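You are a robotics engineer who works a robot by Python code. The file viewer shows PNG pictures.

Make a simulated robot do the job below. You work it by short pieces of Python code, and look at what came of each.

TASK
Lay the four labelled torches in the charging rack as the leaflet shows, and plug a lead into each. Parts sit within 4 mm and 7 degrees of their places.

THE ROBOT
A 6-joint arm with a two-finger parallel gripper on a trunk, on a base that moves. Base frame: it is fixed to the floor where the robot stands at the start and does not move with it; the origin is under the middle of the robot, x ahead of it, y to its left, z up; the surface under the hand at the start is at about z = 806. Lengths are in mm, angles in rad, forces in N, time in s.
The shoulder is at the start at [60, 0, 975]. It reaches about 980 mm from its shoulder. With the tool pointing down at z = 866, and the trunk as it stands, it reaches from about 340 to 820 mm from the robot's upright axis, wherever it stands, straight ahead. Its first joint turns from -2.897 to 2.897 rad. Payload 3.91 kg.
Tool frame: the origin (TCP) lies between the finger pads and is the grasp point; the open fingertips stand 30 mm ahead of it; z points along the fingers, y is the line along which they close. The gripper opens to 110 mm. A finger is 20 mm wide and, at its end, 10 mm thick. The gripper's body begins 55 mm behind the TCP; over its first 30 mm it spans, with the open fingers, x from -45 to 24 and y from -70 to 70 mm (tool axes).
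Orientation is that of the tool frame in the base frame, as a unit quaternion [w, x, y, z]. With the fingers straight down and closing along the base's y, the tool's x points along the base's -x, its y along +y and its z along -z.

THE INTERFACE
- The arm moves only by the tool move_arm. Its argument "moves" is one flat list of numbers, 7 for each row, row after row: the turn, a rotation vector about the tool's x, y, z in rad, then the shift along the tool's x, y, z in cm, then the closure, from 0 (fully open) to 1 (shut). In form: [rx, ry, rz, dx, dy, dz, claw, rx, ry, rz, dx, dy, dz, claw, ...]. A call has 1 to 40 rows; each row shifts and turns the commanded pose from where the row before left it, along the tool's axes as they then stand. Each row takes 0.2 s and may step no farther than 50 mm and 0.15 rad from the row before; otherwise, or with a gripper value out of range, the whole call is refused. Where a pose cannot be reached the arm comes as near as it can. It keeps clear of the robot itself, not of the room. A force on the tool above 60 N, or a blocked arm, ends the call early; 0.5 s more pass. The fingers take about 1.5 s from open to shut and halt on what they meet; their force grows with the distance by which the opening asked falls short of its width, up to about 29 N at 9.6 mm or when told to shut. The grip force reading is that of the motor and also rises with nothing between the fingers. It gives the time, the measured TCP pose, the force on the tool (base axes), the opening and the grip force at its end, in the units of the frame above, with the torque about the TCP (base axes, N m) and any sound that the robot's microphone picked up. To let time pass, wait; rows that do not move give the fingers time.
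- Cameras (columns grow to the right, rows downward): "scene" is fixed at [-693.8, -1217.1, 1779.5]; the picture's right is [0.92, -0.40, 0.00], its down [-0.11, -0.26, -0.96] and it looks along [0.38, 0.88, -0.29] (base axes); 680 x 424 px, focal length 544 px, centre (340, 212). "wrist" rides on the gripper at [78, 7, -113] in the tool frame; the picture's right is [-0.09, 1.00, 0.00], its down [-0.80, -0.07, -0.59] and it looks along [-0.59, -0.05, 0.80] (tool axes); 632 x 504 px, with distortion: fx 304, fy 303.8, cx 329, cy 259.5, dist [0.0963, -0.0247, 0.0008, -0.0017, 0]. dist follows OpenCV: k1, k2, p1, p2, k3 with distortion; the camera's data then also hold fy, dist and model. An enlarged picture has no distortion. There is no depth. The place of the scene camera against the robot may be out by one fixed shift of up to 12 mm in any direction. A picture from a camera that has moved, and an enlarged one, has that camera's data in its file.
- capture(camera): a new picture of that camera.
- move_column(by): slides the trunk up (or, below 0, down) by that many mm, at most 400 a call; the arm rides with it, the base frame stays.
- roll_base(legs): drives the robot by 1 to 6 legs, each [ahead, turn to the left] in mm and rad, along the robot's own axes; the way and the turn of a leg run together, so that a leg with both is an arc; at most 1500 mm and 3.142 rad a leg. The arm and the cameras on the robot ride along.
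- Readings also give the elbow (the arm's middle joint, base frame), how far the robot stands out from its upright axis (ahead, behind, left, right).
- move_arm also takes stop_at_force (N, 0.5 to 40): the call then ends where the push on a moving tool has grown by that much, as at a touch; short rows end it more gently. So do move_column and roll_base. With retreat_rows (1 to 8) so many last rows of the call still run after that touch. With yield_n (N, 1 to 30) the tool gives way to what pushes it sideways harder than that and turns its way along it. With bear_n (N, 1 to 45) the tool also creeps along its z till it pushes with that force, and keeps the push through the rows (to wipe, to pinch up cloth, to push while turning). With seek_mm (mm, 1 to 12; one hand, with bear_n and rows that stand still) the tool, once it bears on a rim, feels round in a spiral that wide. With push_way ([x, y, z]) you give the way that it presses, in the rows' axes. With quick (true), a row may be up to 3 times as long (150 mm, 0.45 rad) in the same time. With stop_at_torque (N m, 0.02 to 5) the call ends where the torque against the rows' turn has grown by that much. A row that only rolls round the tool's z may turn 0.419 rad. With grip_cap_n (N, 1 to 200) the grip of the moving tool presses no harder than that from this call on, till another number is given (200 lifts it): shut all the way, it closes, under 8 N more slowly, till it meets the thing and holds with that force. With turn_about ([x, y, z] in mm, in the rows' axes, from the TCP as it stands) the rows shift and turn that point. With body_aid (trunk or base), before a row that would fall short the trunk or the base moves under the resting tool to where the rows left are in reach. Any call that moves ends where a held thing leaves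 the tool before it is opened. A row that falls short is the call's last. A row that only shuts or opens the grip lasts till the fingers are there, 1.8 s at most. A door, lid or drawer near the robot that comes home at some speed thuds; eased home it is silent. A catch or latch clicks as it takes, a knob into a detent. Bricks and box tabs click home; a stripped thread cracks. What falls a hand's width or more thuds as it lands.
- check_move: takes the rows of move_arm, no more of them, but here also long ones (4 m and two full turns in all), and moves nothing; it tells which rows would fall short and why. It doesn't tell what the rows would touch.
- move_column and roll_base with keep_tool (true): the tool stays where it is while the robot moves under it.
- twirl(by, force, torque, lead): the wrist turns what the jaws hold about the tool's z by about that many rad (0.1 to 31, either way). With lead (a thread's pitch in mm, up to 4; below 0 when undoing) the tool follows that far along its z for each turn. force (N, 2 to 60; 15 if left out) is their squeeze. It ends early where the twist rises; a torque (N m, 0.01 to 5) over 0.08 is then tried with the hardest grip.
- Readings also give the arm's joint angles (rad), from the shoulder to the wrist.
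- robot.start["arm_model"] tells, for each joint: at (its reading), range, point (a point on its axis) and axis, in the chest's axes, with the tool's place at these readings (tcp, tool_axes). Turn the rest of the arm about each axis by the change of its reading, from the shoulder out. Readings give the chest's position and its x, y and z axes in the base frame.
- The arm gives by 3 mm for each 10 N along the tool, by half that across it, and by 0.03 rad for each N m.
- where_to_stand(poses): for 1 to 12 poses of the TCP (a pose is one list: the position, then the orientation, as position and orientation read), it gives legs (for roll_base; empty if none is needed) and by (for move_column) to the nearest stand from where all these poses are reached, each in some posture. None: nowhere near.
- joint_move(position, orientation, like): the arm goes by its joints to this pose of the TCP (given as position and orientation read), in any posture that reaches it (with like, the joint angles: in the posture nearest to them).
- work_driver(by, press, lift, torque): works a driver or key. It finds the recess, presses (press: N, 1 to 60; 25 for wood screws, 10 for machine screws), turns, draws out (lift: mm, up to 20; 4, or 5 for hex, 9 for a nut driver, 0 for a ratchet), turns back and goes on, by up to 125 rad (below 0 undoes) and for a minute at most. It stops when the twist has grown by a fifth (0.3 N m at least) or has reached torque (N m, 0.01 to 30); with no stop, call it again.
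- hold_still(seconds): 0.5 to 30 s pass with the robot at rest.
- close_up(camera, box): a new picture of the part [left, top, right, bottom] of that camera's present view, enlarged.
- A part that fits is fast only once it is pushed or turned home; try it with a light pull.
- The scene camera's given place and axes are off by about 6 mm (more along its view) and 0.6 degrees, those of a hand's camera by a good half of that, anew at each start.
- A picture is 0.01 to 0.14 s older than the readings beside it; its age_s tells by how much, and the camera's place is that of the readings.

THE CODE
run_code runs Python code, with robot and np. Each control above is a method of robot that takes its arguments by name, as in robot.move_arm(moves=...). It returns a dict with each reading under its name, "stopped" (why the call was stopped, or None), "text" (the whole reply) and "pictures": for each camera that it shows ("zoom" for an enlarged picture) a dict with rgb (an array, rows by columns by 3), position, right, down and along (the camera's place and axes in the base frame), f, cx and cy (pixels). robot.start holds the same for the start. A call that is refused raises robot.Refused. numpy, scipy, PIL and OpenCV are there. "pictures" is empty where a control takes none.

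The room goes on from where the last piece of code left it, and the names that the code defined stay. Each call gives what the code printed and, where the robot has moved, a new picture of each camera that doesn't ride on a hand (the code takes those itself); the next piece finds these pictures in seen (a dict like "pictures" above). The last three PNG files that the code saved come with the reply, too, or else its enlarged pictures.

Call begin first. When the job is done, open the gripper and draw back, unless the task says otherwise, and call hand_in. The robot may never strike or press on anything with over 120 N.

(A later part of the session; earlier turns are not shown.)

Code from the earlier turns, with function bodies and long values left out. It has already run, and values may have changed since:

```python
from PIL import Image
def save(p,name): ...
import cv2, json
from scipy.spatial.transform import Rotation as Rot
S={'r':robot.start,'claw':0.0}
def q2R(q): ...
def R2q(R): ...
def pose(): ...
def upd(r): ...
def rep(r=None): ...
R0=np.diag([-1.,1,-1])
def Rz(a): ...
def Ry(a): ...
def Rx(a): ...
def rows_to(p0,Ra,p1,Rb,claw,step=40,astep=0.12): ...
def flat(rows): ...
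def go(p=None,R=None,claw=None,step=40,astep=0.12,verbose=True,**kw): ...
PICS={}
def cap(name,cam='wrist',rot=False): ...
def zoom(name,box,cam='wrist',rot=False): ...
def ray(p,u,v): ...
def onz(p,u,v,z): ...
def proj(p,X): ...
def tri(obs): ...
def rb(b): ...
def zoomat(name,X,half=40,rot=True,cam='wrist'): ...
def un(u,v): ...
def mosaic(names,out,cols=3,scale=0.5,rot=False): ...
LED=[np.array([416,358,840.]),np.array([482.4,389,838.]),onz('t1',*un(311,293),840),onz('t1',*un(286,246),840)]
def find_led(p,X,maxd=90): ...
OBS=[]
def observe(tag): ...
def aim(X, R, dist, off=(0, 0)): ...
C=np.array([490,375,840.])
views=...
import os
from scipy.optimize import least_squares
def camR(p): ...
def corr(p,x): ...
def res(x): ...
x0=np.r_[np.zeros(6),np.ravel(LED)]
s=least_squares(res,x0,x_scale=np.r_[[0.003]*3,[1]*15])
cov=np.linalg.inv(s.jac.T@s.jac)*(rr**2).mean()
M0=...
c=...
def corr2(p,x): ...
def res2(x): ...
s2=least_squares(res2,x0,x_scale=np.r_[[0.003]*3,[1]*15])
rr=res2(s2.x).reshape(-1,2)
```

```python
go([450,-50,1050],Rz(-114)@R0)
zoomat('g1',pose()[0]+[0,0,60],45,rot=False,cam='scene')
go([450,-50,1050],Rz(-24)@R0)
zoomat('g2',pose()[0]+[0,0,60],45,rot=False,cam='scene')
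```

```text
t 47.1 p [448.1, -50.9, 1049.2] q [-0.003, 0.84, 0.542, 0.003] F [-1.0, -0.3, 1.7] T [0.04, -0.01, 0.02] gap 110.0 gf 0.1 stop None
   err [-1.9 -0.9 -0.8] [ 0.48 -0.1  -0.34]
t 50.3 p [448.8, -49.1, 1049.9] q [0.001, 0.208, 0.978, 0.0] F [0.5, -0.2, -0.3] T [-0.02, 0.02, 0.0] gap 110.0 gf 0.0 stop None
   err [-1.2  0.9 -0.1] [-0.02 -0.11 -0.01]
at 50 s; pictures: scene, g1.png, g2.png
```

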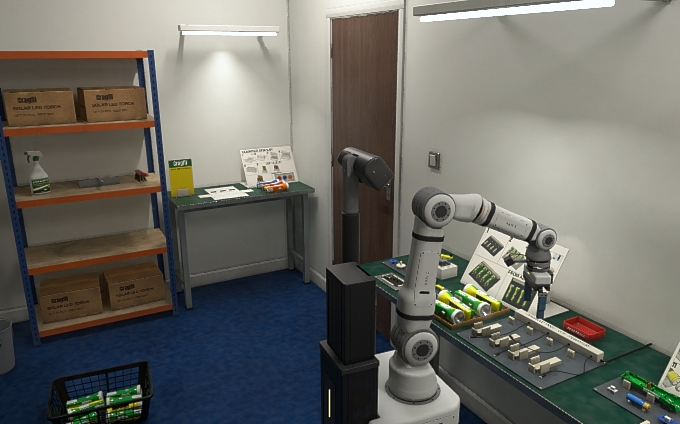

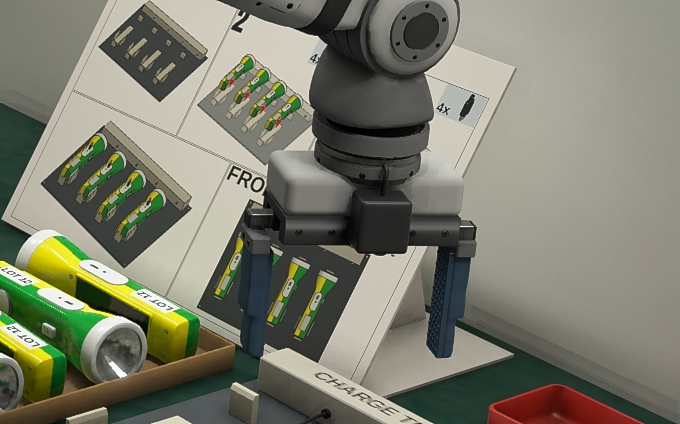

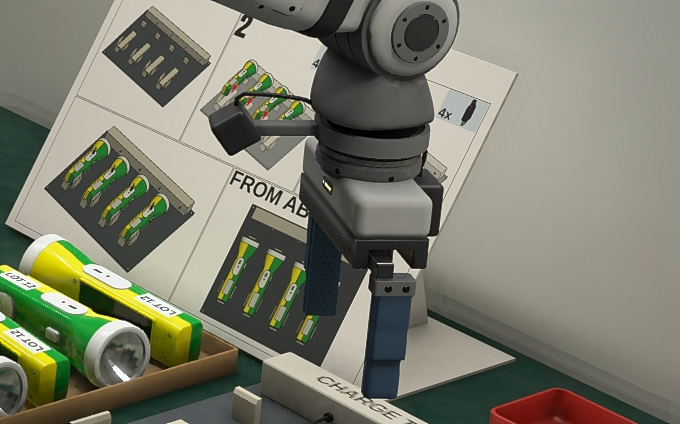

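```python
go([450,-50,1050],Rz(-44.4)@Rx(-23)@R0)
P,R=pose(); print(R[:,1], (P-np.array([-693.8,-1217.1,1779.5]))/np.linalg.norm(P-np.array([-693.8,-1217.1,1779.5])))
p=zoomat('g3',P-R[:,2]*60,42,rot=False,cam='scene')
im=cv2.resize(p['rgb'],None,fx=2,fy=2,interpolation=cv2.INTER_CUBIC)
for x in range(-60,121,20):
    a,b=proj(p,[P+R@[x,0,30],P+R@[x,0,-170]])*2; cv2.line(im,tuple(a.astype(int)),tuple(b.astype(int)),(255,0,0) if x==0 else (0,255,255),1)
for z in range(-170,31,20):
    a,b=proj(p,[P+R@[-60,0,z],P+R@[120,0,z]])*2; cv2.line(im,tuple(a.astype(int)),tuple(b.astype(int)),(0,255,255),1); cv2.putText(im,str(z),tuple(a.astype(int)),0,0.5,(255,0,255),1)
Image.fromarray(im).save('g3o.png')
```

```text
t 51.7 p [451.8, -49.6, 1050.8] q [-0.074, 0.37, 0.907, -0.188] F [0.1, 0.2, -0.1] T [-0.02, -0.01, -0.01] gap 110.0 gf 0.1 stop None
   err [1.8 0.4 0.8] [-0.41  0.01  0.07]
[ 0.64  0.66 -0.4 ] [ 0.64  0.65 -0.41]
at 52 s; pictures: scene, g3.png, g3o.png
```

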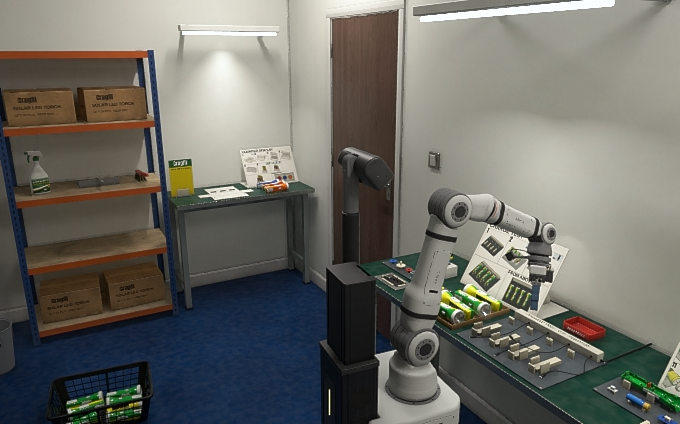

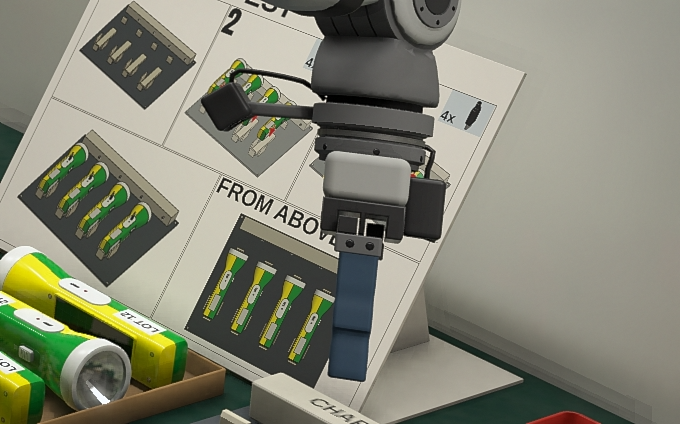

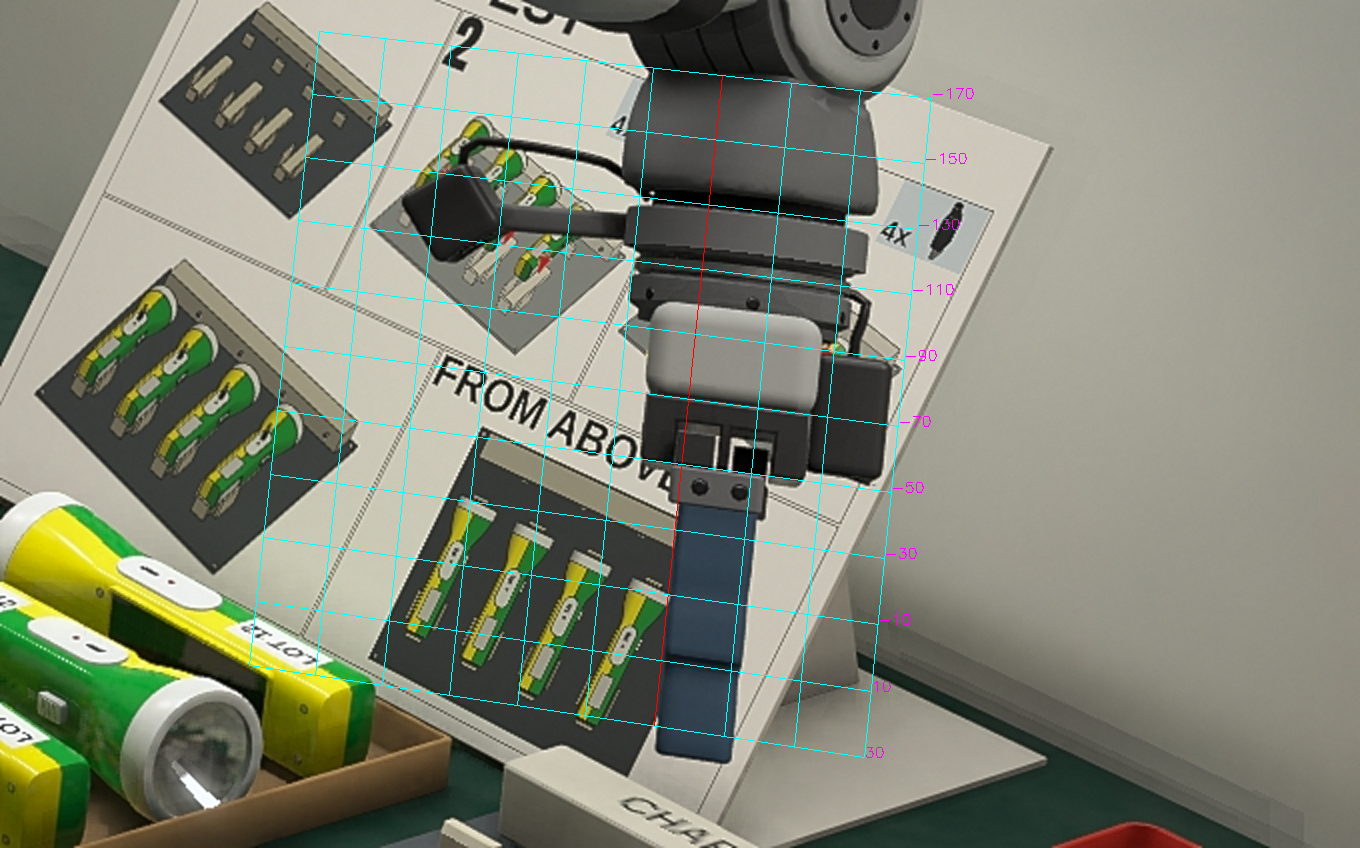

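```python
go([450,0,1150],Ry(-55)@R0)
def setclaw(c,n=2,**kw):
    S['claw']=c
    r=upd(robot.move_arm(moves=[0,0,0,0,0,0,c]*n,**kw)); return r
def Tcam(p):
    # camera in tool frame, from nominal mean
    return p
names=[]
for c in [0.0,0.45,0.82]:
    setclaw(c); upd(robot.hold_still(seconds=0.6)); g=S['r']['finger_gap']; print(c,g)
    P,R=pose()
    for sgn in (-1,1):
        n=f'f{int(c*100)}_{sgn}'; zoomat(n,P+R@[0,sgn*g/2,22],42,rot=False); PICS[n]['gap']=g; names.append(n); os.remove(n+'.png')
mosaic(names[:4],'m1',cols=2,scale=1); mosaic(names[4:],'m2',cols=2,scale=1)
```

```text
t 54.5 p [449.6, 0.0, 1149.1] q [0.462, -0.001, 0.887, 0.002] F [-0.9, 0.1, 0.1] T [0.02, 0.01, -0.02] gap 110.0 gf 0.0 stop None
   err [-0.4  0.  -0.9] [ 0.15 -0.03  0.21]
0.0 110.0
0.45 60.9
0.82 19.4
at 59 s; pictures: scene, m1.png, m2.png
```

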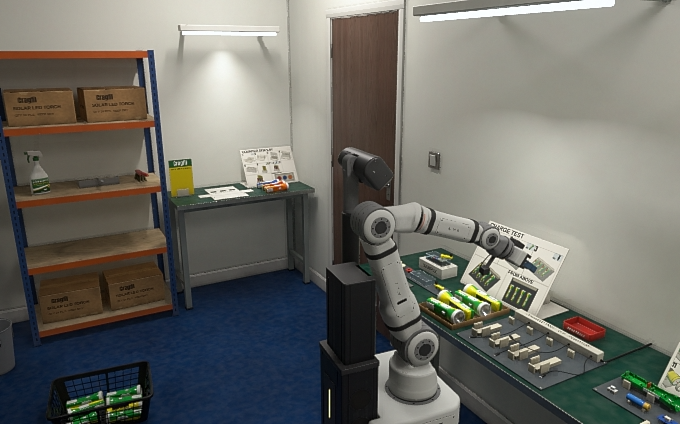

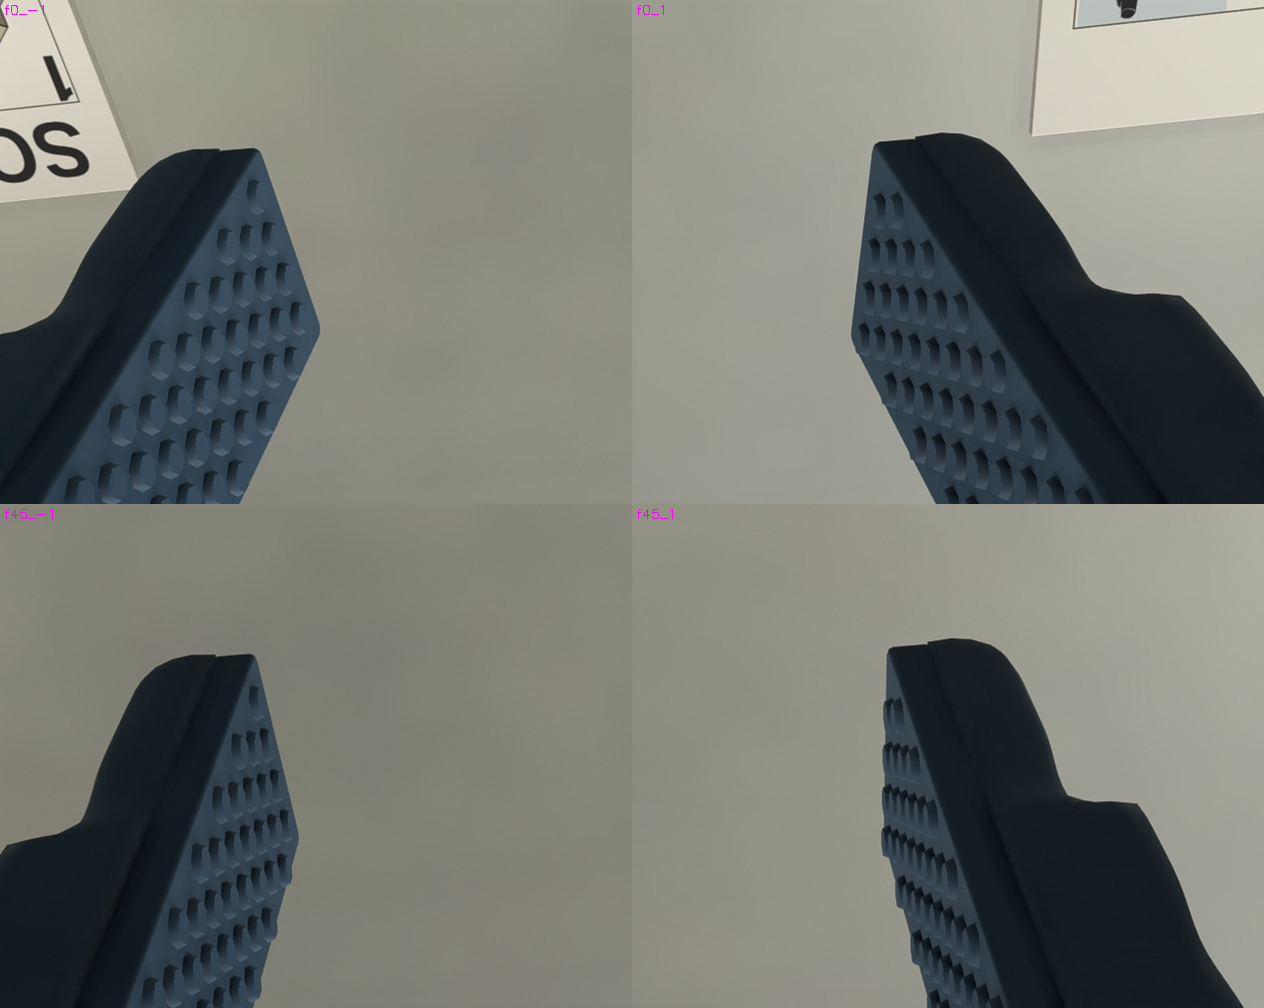

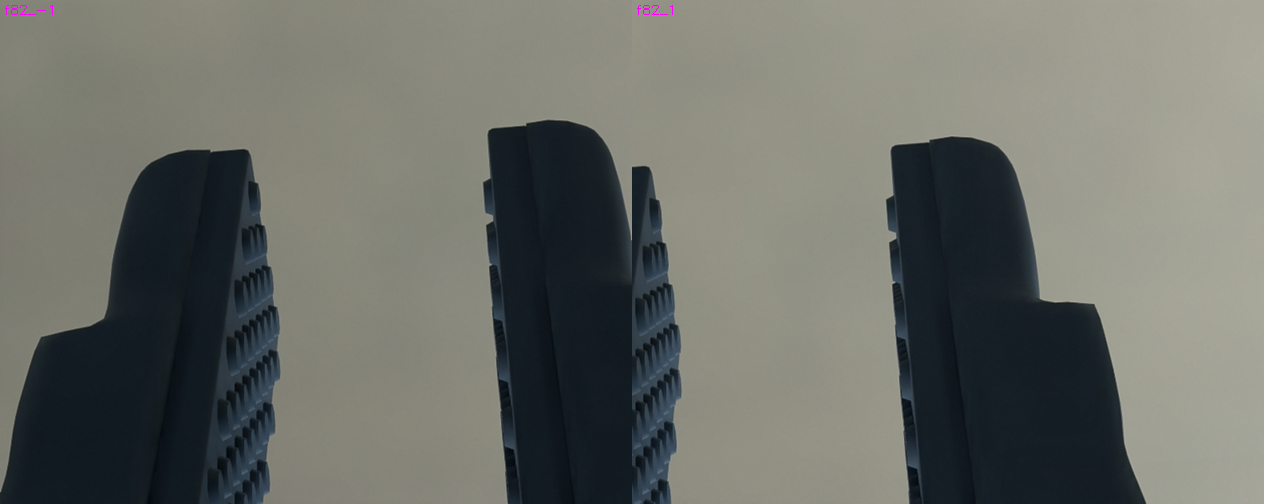

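```python
keys=[f'K{k}' for k in range(13)]+['w1','w2','w3','t1','t2','r1','r2','c0','f0_1']
offs=np.array([PICS[k]['tcp'][1].T@(PICS[k]['position']-PICS[k]['tcp'][0]) for k in keys]); print(offs.mean(0),offs.std(0))
def orth(M):
    U,_,V=np.linalg.svd(M); return U@V
MN=orth(sum(PICS[k]['tcp'][1].T@camR(PICS[k]) for k in keys)); TN=offs.mean(0)
def fused(p):
    P,R=p['tcp']; Rf=orth(R+orth(camR(p))@MN.T)
    return (P+np.array(p['position'])-Rf@TN)/2,Rf
def camfrom(p,x,P=None,R=None):
    if P is None: P,R=fused(p)
    q=dict(p); R2=R@MN@Rot.from_rotvec(x[:3]).as_matrix()
    q['position']=P+R@(TN+x[3:6]); q['right'],q['down'],q['along']=R2.T
    return q
FO=[('f0_-1',1,-1,259,148),('f0_-1',-1,-1,321,330),('f0_1',1,1,242,143),('f0_1',-1,1,218,337),('f45_-1',1,-1,254,149),('f45_-1',-1,-1,299,336),('f45_1',1,1,256,144),('f82_-1',1,-1,249,149),('f82_-1',1,1,488,128),('f82_1',1,1,258,145)]
GAP={'0':110,'45':60.5,'82':19.8}
def res3(x):
    out=[]
    cnt={}
    for i,n,u,v in OBS:
        q=camfrom(PICS[n],x[:6]); X=x[6+3*i:9+3*i]
        d=np.linalg.norm(X-q['position'])
        out+=list((proj(q,X)[0]-[u,v])*d/q['f']/1.0)
    for n,sx,sy,u,v in FO:
        q=camfrom(PICS[n],x[:6],np.zeros(3),np.eye(3)); g=GAP[n[1:].split('_')[0]]
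        X=np.array([sx*x[19],sy*(g/2+x[18]),x[20]])
        out+=list((proj(q,X)[0]-[u,v])*160/q['f']/0.15)
    out+=[(x[19]-10)/0.5,(x[20]-30)/0.4]+list(x[3:6]/3)
    return np.array(out)
s=least_squares(res3,np.r_[x0,0.7,10,30],x_scale=np.r_[[0.003]*3,[1]*18])
print(np.degrees(s.x[:3]),s.x[3:6],s.x[18:]); print(s.x[6:18].reshape(-1,3)); rr=res3(s.x); n=len(OBS)*2
print('rms',np.sqrt((rr[:n]**2).mean()),rr[n:])
cov=np.linalg.inv(s.jac.T@s.jac); print(np.sqrt(np.diag(cov))[:9]*np.r_[[57.3]*3,[1]*6])
HE=s.x[:6].copy()
```

```text
[  78.15    6.9  -113.74] [0.92 1.06 0.89]
[-0.    0.41  0.21] [ 2.16  1.93 -1.25] [ 0.68  9.64 29.9 ]
[[417.33 364.91 852.35]
 [482.43 394.91 852.35]
 [551.24 378.6  852.31]
 [616.73 405.76 852.3 ]]
rms 0.49843208614479645 [-1.05 -0.1  -0.77  0.32  0.09 -0.63  0.64  0.62  1.6   0.2   1.18 -0.98 -2.13 -0.23 -0.97 -0.11  0.48  0.37  1.02  0.23 -0.72 -0.24  0.72  0.64 -0.42]
[0.12 0.1  0.07 0.41 0.31 0.57 0.35 0.28 0.73]
at 59 s; pictures: none, as the robot has not moved
```

```python
_ray,_proj=ray,proj
def cal(p):
    if isinstance(p,str): p=PICS[p]
    if 'cal' not in p:
        if 'tcp' not in p: p['tcp']=pose()
        p['cal']=camfrom({k:v for k,v in p.items() if k!='rgb'},HE) if np.linalg.norm(np.array(p['position'])-p['tcp'][0])<300 else p
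    return p['cal']
def ray(p,u,v): return _ray(cal(p),u,v)
def proj(p,X): return _proj(cal(p),X)
def ortho(p,z,cx,cy,hw,hh,res=0.25,yaw=0,grid=10,org=(0,0)):
    # image up = +X', left = +Y' of a frame with origin org and given yaw; centre (cx,cy) in that frame
    if isinstance(p,str): p=PICS[p]
    W=int(2*hw/res);H=int(2*hh/res)
    uu,vv=np.meshgrid(np.arange(W),np.arange(H))
    X=cx+hh-vv*res; Y=cy+hw-uu*res
    Pn=np.stack([X.ravel(),Y.ravel(),np.full(X.size,float(z))],1)@Rz(yaw).T+[org[0],org[1],0]
    c=cal(p); D=Pn-c['position']; a=D@c['along']; x=D@c['right']/a; y=D@c['down']/a
    if c.get('dist') is not None:
        k1,k2,p1,p2,k3=c['dist']; r2=x*x+y*y; f=1+k1*r2+k2*r2*r2
        x,y=x*f+2*p1*x*y+p2*(r2+2*x*x),y*f+p1*(r2+2*y*y)+2*p2*x*y
    mu=(x*c['f']+c['cx']).reshape(H,W).astype(np.float32); mv=(y*c.get('fy',c['f'])+c['cy']).reshape(H,W).astype(np.float32)
    im=cv2.remap(p['rgb'],mu,mv,cv2.INTER_CUBIC)
    if grid:
        o=im.copy()
        for gx in np.arange(np.ceil((cx-hh)/grid)*grid,cx+hh,grid):
            v=int(round((cx+hh-gx)/res)); cv2.line(o,(0,v),(W,v),(0,255,255),1); cv2.putText(im,'%d'%gx,(1,v-2),0,0.36,(255,0,255),1); cv2.putText(o,'%d'%gx,(1,v-2),0,0.36,(255,0,255),1)
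        for gy in np.arange(np.ceil((cy-hw)/grid)*grid,cy+hw,grid):
            u=int(round((cy+hw-gy)/res)); cv2.line(o,(u,0),(u,H),(0,255,255),1); cv2.putText(im,'%d'%gy,(u+1,10),0,0.36,(255,0,255),1); cv2.putText(o,'%d'%gy,(u+1,10),0,0.36,(255,0,255),1)
        im=cv2.addWeighted(im,0.7,o,0.3,0)
    return im
def show(ims,name,v=False):
    Image.fromarray(np.vstack(ims) if v else np.hstack(ims)).save(name+'.png')
def snap(name,X=None,half=42,box=None):
    if X is None and box is None: p=robot.capture(camera='wrist')['pictures']['wrist']
    else:
        if box is None:
            p=robot.capture(camera='wrist')['pictures']['wrist']
            u,v=proj(p,np.array(X,float))[0]; hw=half*632/504
            u=np.clip(u,hw,632-hw); v=np.clip(v,half,504-half); box=[u-hw,v-half,u+hw,v+half]
        p=robot.close_up(camera='wrist',box=[int(b) for b in box])['pictures']['zoom']
    p['tcp']=pose(); p['joints']=S['r']['joint angles']; PICS[name]=p; return p
def settle(t=0.5): return upd(robot.hold_still(seconds=t))
S['claw']=0
go([520,40,1000],Rz(5)@Ry(15)@R0,claw=0,verbose=False)
for nm,Cc,yaw,pit in [('a',[490,135,825],5,20),('b',[505,-35,825],5,20),('c',[490,135,825],5,-15),('d',[505,-35,825],5,-15),('e',[620,150,825],5,20),('f',[635,-20,825],5,20)]:
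    R=Rz(yaw)@Ry(pit)@R0; go(aim(Cc,R,300,(-3,0)),R,verbose=False); settle()
    snap('R'+nm); snap('Rz'+nm,Cc,half=110)
mosaic(['Rza','Rzb','Rzc','Rzd'],'m1',cols=2,scale=1); mosaic(['Rze','Rzf'],'m2',cols=2,scale=1)
```

```text
at 75 s; pictures: scene, m1.png, m2.png
```

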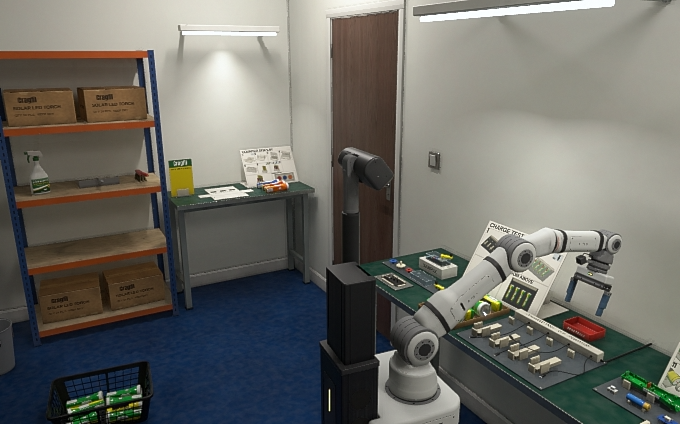

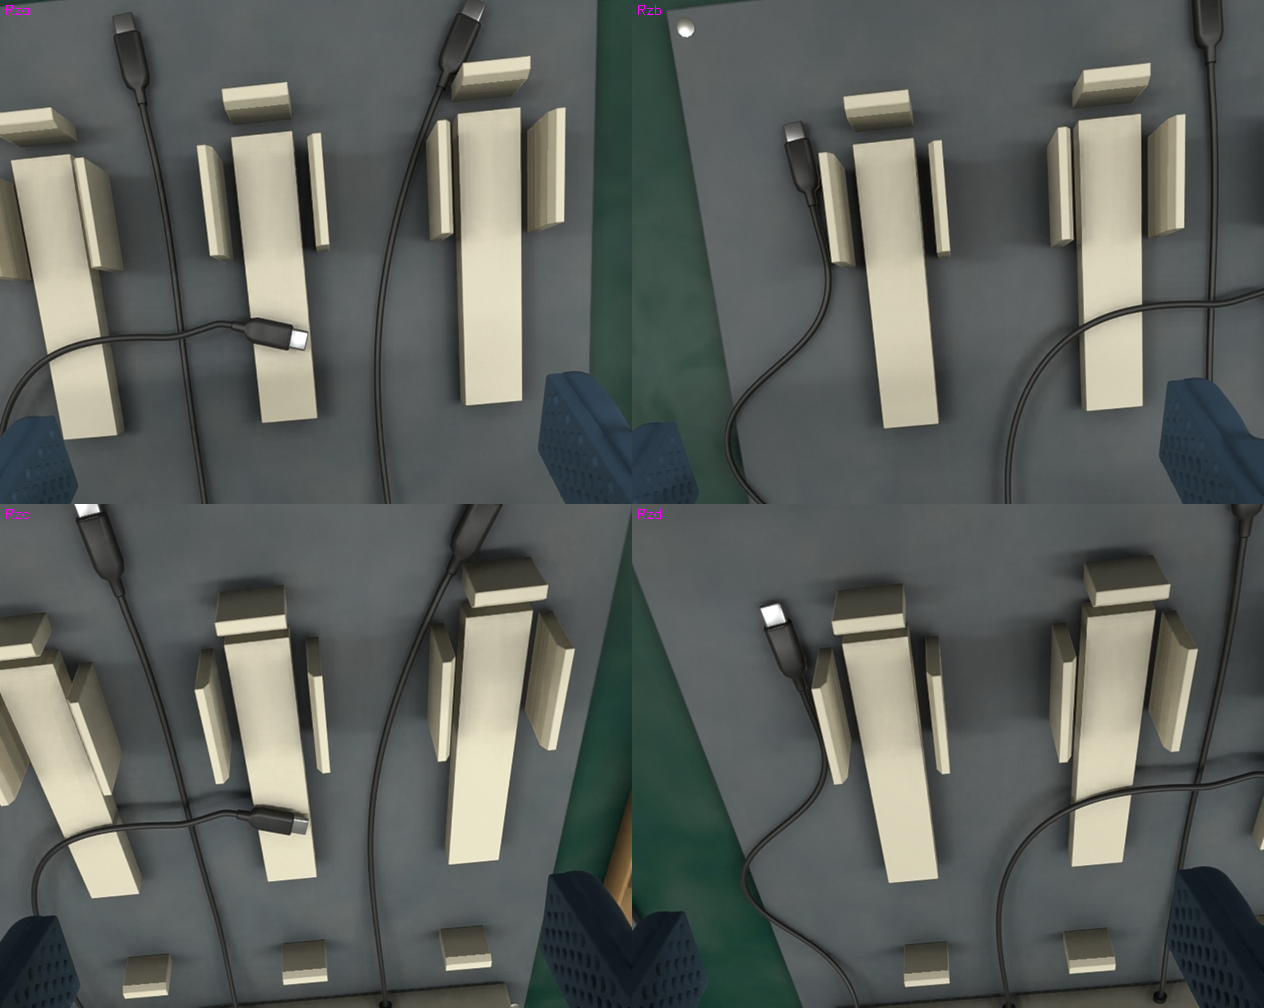

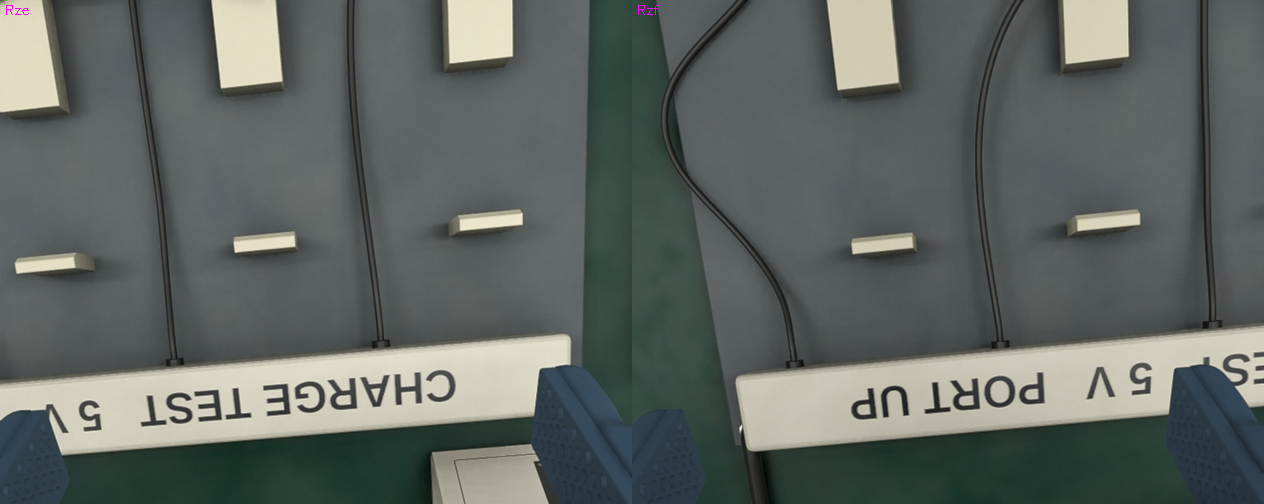

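```python
beds={1:('Rza','Rzc',[(458,113),(520,108),(465,405),(522,400)],[(466,111),(532,106),(449,360),(499,356)]),
2:('Rza','Rzc',[(231,137),(292,131),(262,422),(317,417)],[(224,139),(290,133),(268,377),(316,373)]),
3:('Rzb','Rzd',[(446,120),(509,114),(455,411),(510,405)],[(454,111),(523,105),(440,362),(491,358)]),
4:('Rzb','Rzd',[(221,145),(282,139),(252,428),(306,423)],[(211,138),(277,132),(257,378),(306,374)])}
BC={}
for k,(a,b,pa,pb) in beds.items():
    pts=[tri([(a,*u),(b,*v)]) for u,v in zip(pa,pb)]
    BC[k]=np.array([p[0] for p in pts]); print(k,BC[k].ravel(),[round(p[1][0],2) for p in pts])
    d=BC[k][2:].mean(0)-BC[k][:2].mean(0); print('  c',BC[k].mean(0),'len',np.linalg.norm(d),'yaw',np.degrees(np.arctan2(d[1],d[0])))
d=BC[1].mean(0)-BC[4].mean(0); print(np.linalg.norm(d)/3,np.degrees(np.arctan2(-d[0],d[1])))
print('tail',tri([('Rza',222,89),('Rzc',215,119)]),tri([('Rza',287,83),('Rzc',285,113)]))
print('side',tri([('Rza',197,146),('Rzc',195,184)]))
print('head',tri([('Rze',234,253),('Rzc',283,480)]),tri([('Rze',297,247),('Rzc',328,476)]))
print('plug3 tip',tri([('Rza',308,341),('Rzc',308,322)]))
```

```text
1 [441.94 188.55 818.83 440.36 211.91 819.28 552.85 198.75 819.91 550.49 222.4  820.64] [np.float64(0.34), np.float64(0.37), np.float64(0.06), np.float64(0.07)]
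  c [496.41 205.4  819.66] len 111.01054990548414 yaw 5.345108547021466
2 [450.29 101.3  819.24 448.31 125.17 819.75 560.76 111.81 820.07 558.35 135.3  820.73] [np.float64(0.24), np.float64(0.1), np.float64(0.12), np.float64(0.35)]
  c [504.43 118.39 819.94] len 110.74356167534056 yaw 5.347957392533079
3 [458.85  13.71 816.92 456.91  37.68 817.34 570.58  24.81 817.   567.65  48.14 818.21] [np.float64(0.22), np.float64(0.19), np.float64(0.07), np.float64(0.21)]
  c [513.5   31.08 817.37] len 111.75490500588303 yaw 5.537273279680044
4 [467.43 -73.4  816.54 465.4  -49.44 816.94 578.72 -62.95 816.87 576.24 -39.29 817.44] [np.float64(0.24), np.float64(0.15), np.float64(0.1), np.float64(0.12)]
  c [521.95 -56.27 816.95] len 111.54782779454068 yaw 5.297845286456952
87.64267457121578 5.573833032560436
tail (array([437.68, 100.17, 833.53]), array([0.31, 0.31])) (array([435.89, 123.83, 833.93]), array([0.34, 0.34]))
side (array([457.3 ,  91.15, 838.22]), array([0.21, 0.21]))
head (array([623.05, 117.19, 831.5 ]), array([0.32, 0.32])) (array([620.74, 141.78, 831.49]), array([0.44, 0.44]))
plug3 tip (array([526.68, 131.45, 823.92]), array([0.33, 0.33]))
at 75 s; pictures: none, as the robot has not moved
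```

```python
YAW=5.45
ORG=np.array([496.4,205.4]); 
cs=np.array([BC[k].mean(0)[:2] for k in (1,2,3,4)])
ex,ey=Rz(YAW)[:2,0],Rz(YAW)[:2,1]
ORG=(cs+np.outer(np.arange(4)*87.5,ey)).mean(0); print(ORG)
def W(x,y,z): return np.r_[ORG+x*ex+y*ey,z]
def Wi(P): return np.array([(P[:2]-ORG)@ex,(P[:2]-ORG)@ey,P[2]])
LED=[s.x[6+3*i:9+3*i].copy() for i in range(4)]
go([560,150,1050],Rz(5)@Ry(15)@R0,verbose=False)
for i in (3,2,1,0):
    R=Rz(5)@Ry(18)@R0; go(aim(LED[i],R,260,(0,0)),R,verbose=False); settle()
    snap(f'T{i}'); snap(f'Tz{i}',LED[i],half=110)
mosaic(['Tz0','Tz1','Tz2','Tz3'],'m1',cols=2,scale=1,rot=True)
show([ortho('Rza',818.5,0,-87.5,40,75,res=0.2,yaw=YAW,org=ORG),ortho('Rza',836,0,-87.5,40,75,res=0.2,yaw=YAW,org=ORG),ortho('Rze',830,100,-87.5,40,75,res=0.2,yaw=YAW,org=ORG)],'m2')
```

```text
[496.61 205.31]
at 84 s; pictures: scene, m1.png, m2.png
```

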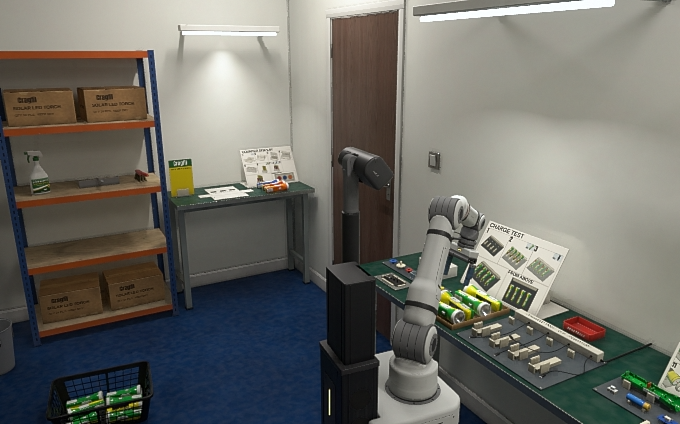

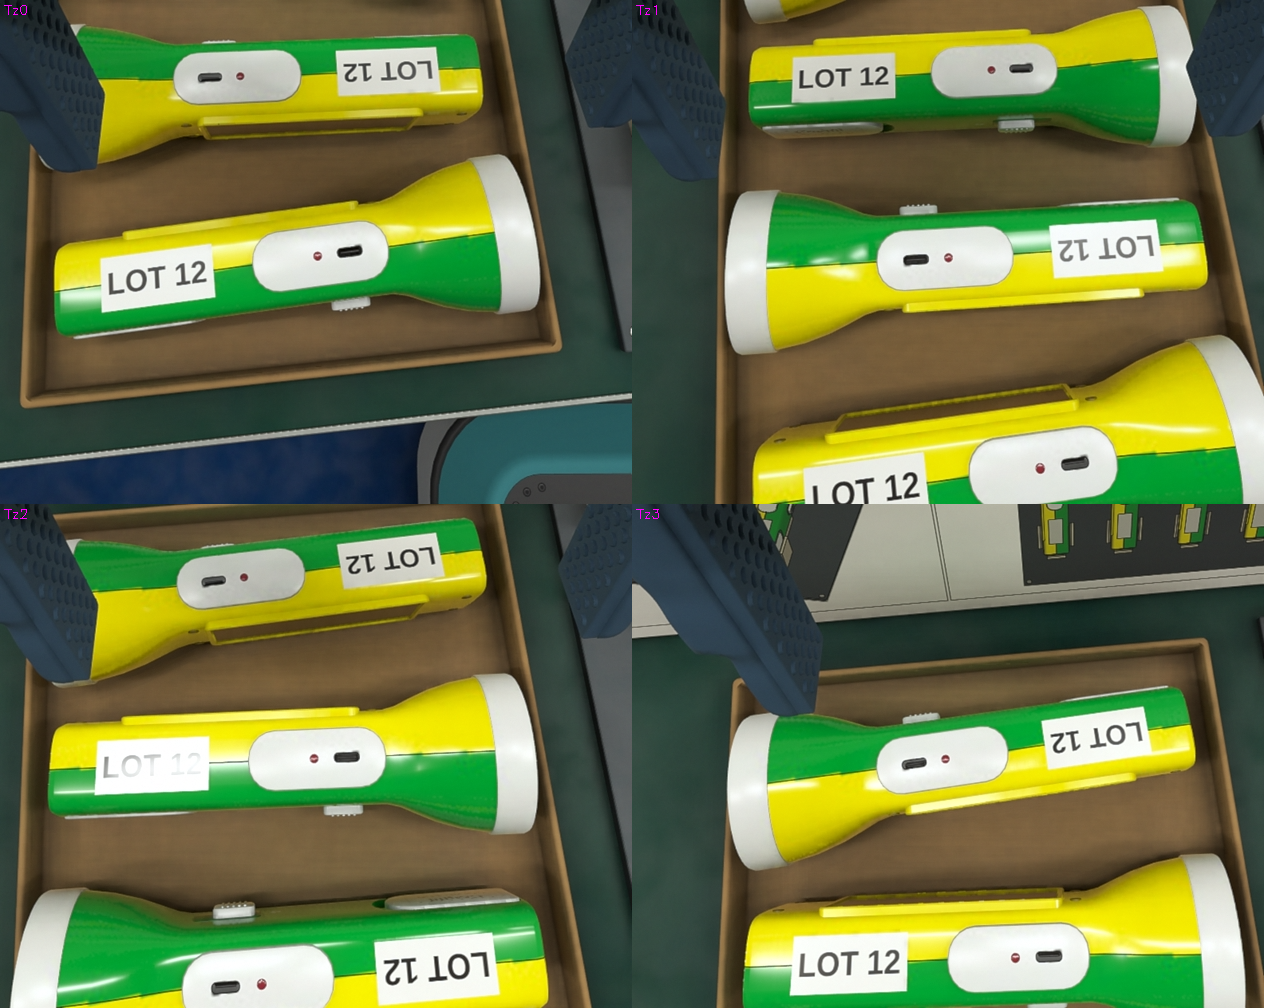

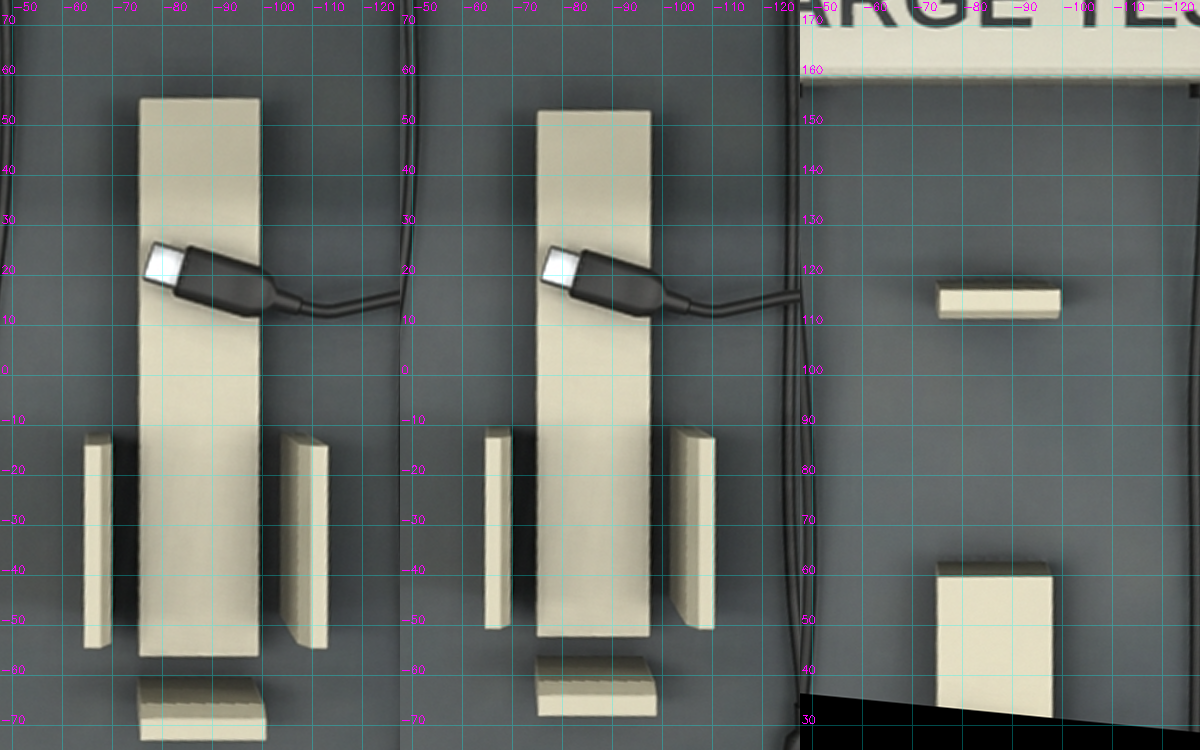

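```python
def um(u,v,k):
    u-=632*(k%2); v-=504*(k//2); return 631-u,503-v
seam={0:[(56,290),(497,233)],1:[(1206,244),(767,268)],2:[(49,770),(495,750)],3:[(1194,720),(768,783)]}
TY={}
for k in range(4):
    a=onz(f'Tz{k}',*um(*seam[k][0],k),843); b=onz(f'Tz{k}',*um(*seam[k][1],k),860)
    TY[k]=np.degrees(np.arctan2(*(b-a)[[1,0]])); print(k,a,b,TY[k])
show([ortho(f'Tz{k}',832,-10,0,35,100,res=0.22,yaw=TY[k],org=LED[k][:2]) for k in range(4)],'m1')
show([ortho(f'Tz{k}',851.5,-10,0,35,100,res=0.22,yaw=TY[k],org=LED[k][:2]) for k in range(4)],'m2')
```

```text
0 [405.54 457.18 843.  ] [424.72 301.76 860.  ] -82.96461055042259
1 [487.42 299.14 843.  ] [478.67 455.79 860.  ] 93.19586185832667
2 [547.66 472.92 843.  ] [554.62 316.48 860.  ] -87.45301519190893
3 [632.69 309.2  843.  ] [608.27 465.8  860.  ] 98.86272683528573
at 84 s; pictures: m1.png, m2.png
```

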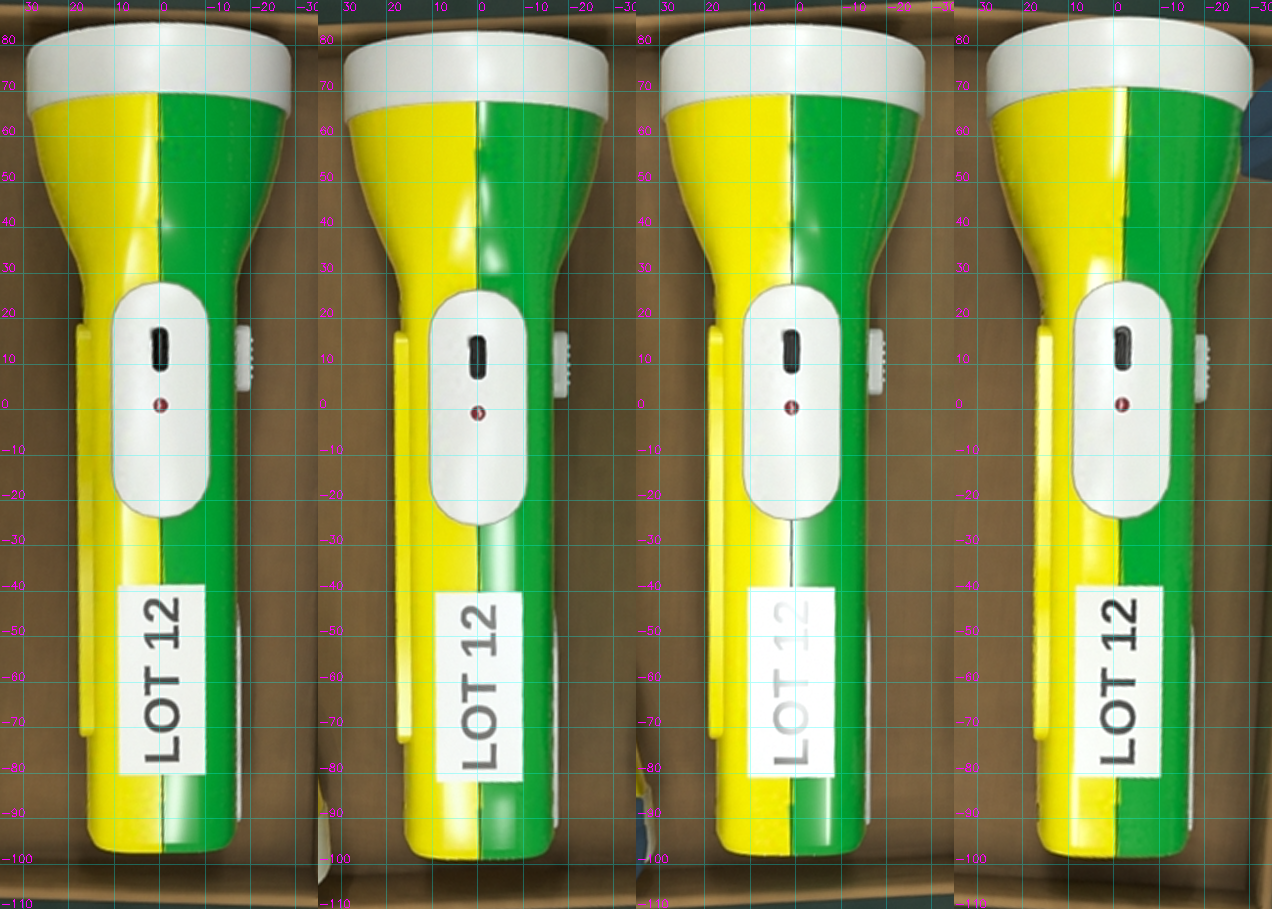

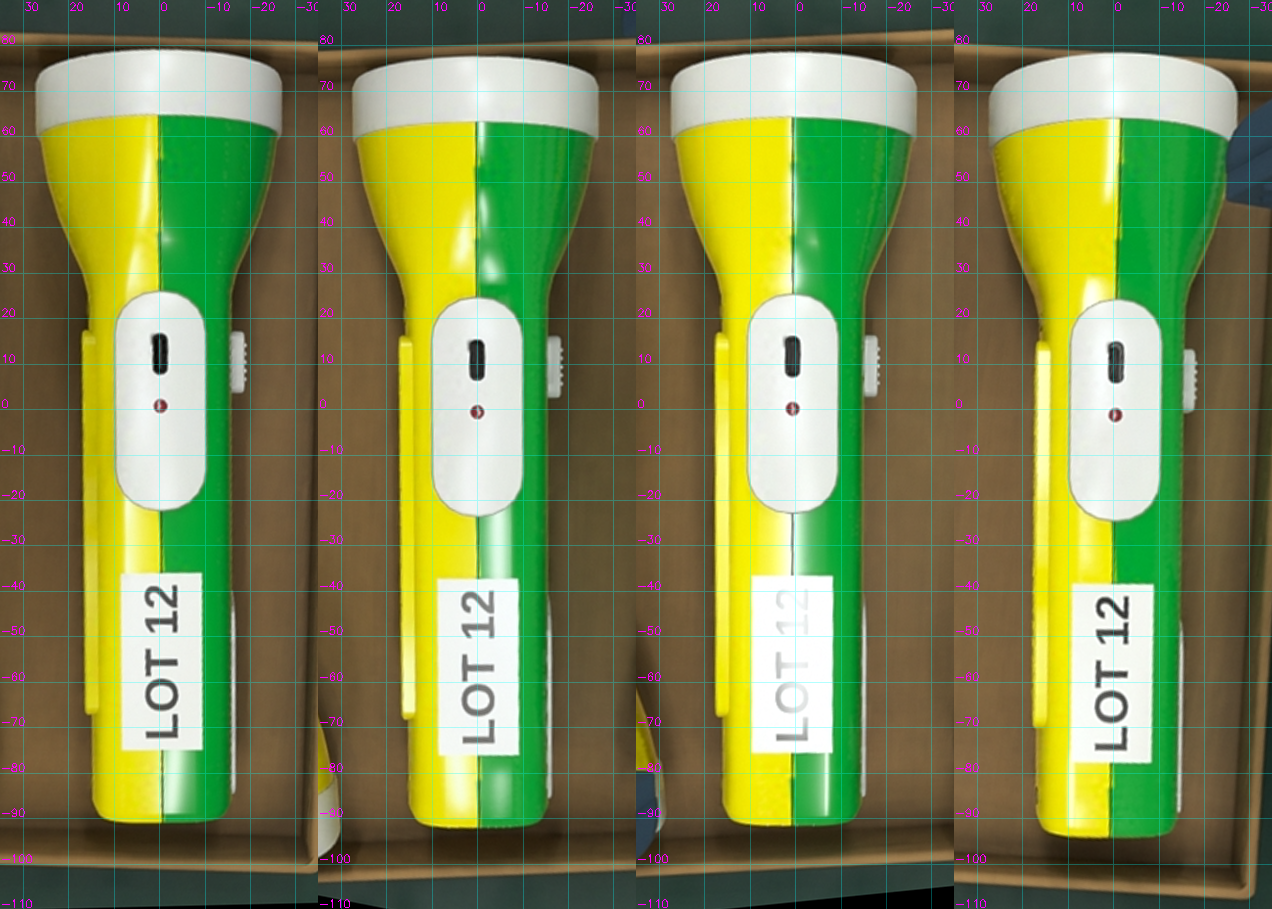

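```python
show([ortho('Rza',812,0,-40,90,120,res=0.3,yaw=YAW,org=ORG),ortho('Rzb',812,0,-240,100,120,res=0.3,yaw=YAW,org=ORG)],'m1')
show([ortho('pz3',822,18,-92,22,15,res=0.05,yaw=YAW,org=ORG,grid=5)],'m2')
print('plug2 tip',Wi(tri([('Rza',123,14),('Rc',*proj('Rc',onz('Rza',123,14,812))[0])])[0]))
print('outlet',Wi(tri([('Rze',380,343),('Rzc',385,500)])[0]))
print('screw',tri([('Rzb',54,28),('r1',*un(497,400)),('r2',*un(622,405))]))
```

```text
plug2 tip [-103.27 -135.56  812.  ]
outlet [157.42 -43.74 818.8 ]
screw (array([ 423.01, -140.21,  804.74]), array([0.6 , 0.64, 0.33]))
at 84 s; pictures: m1.png, m2.png
```

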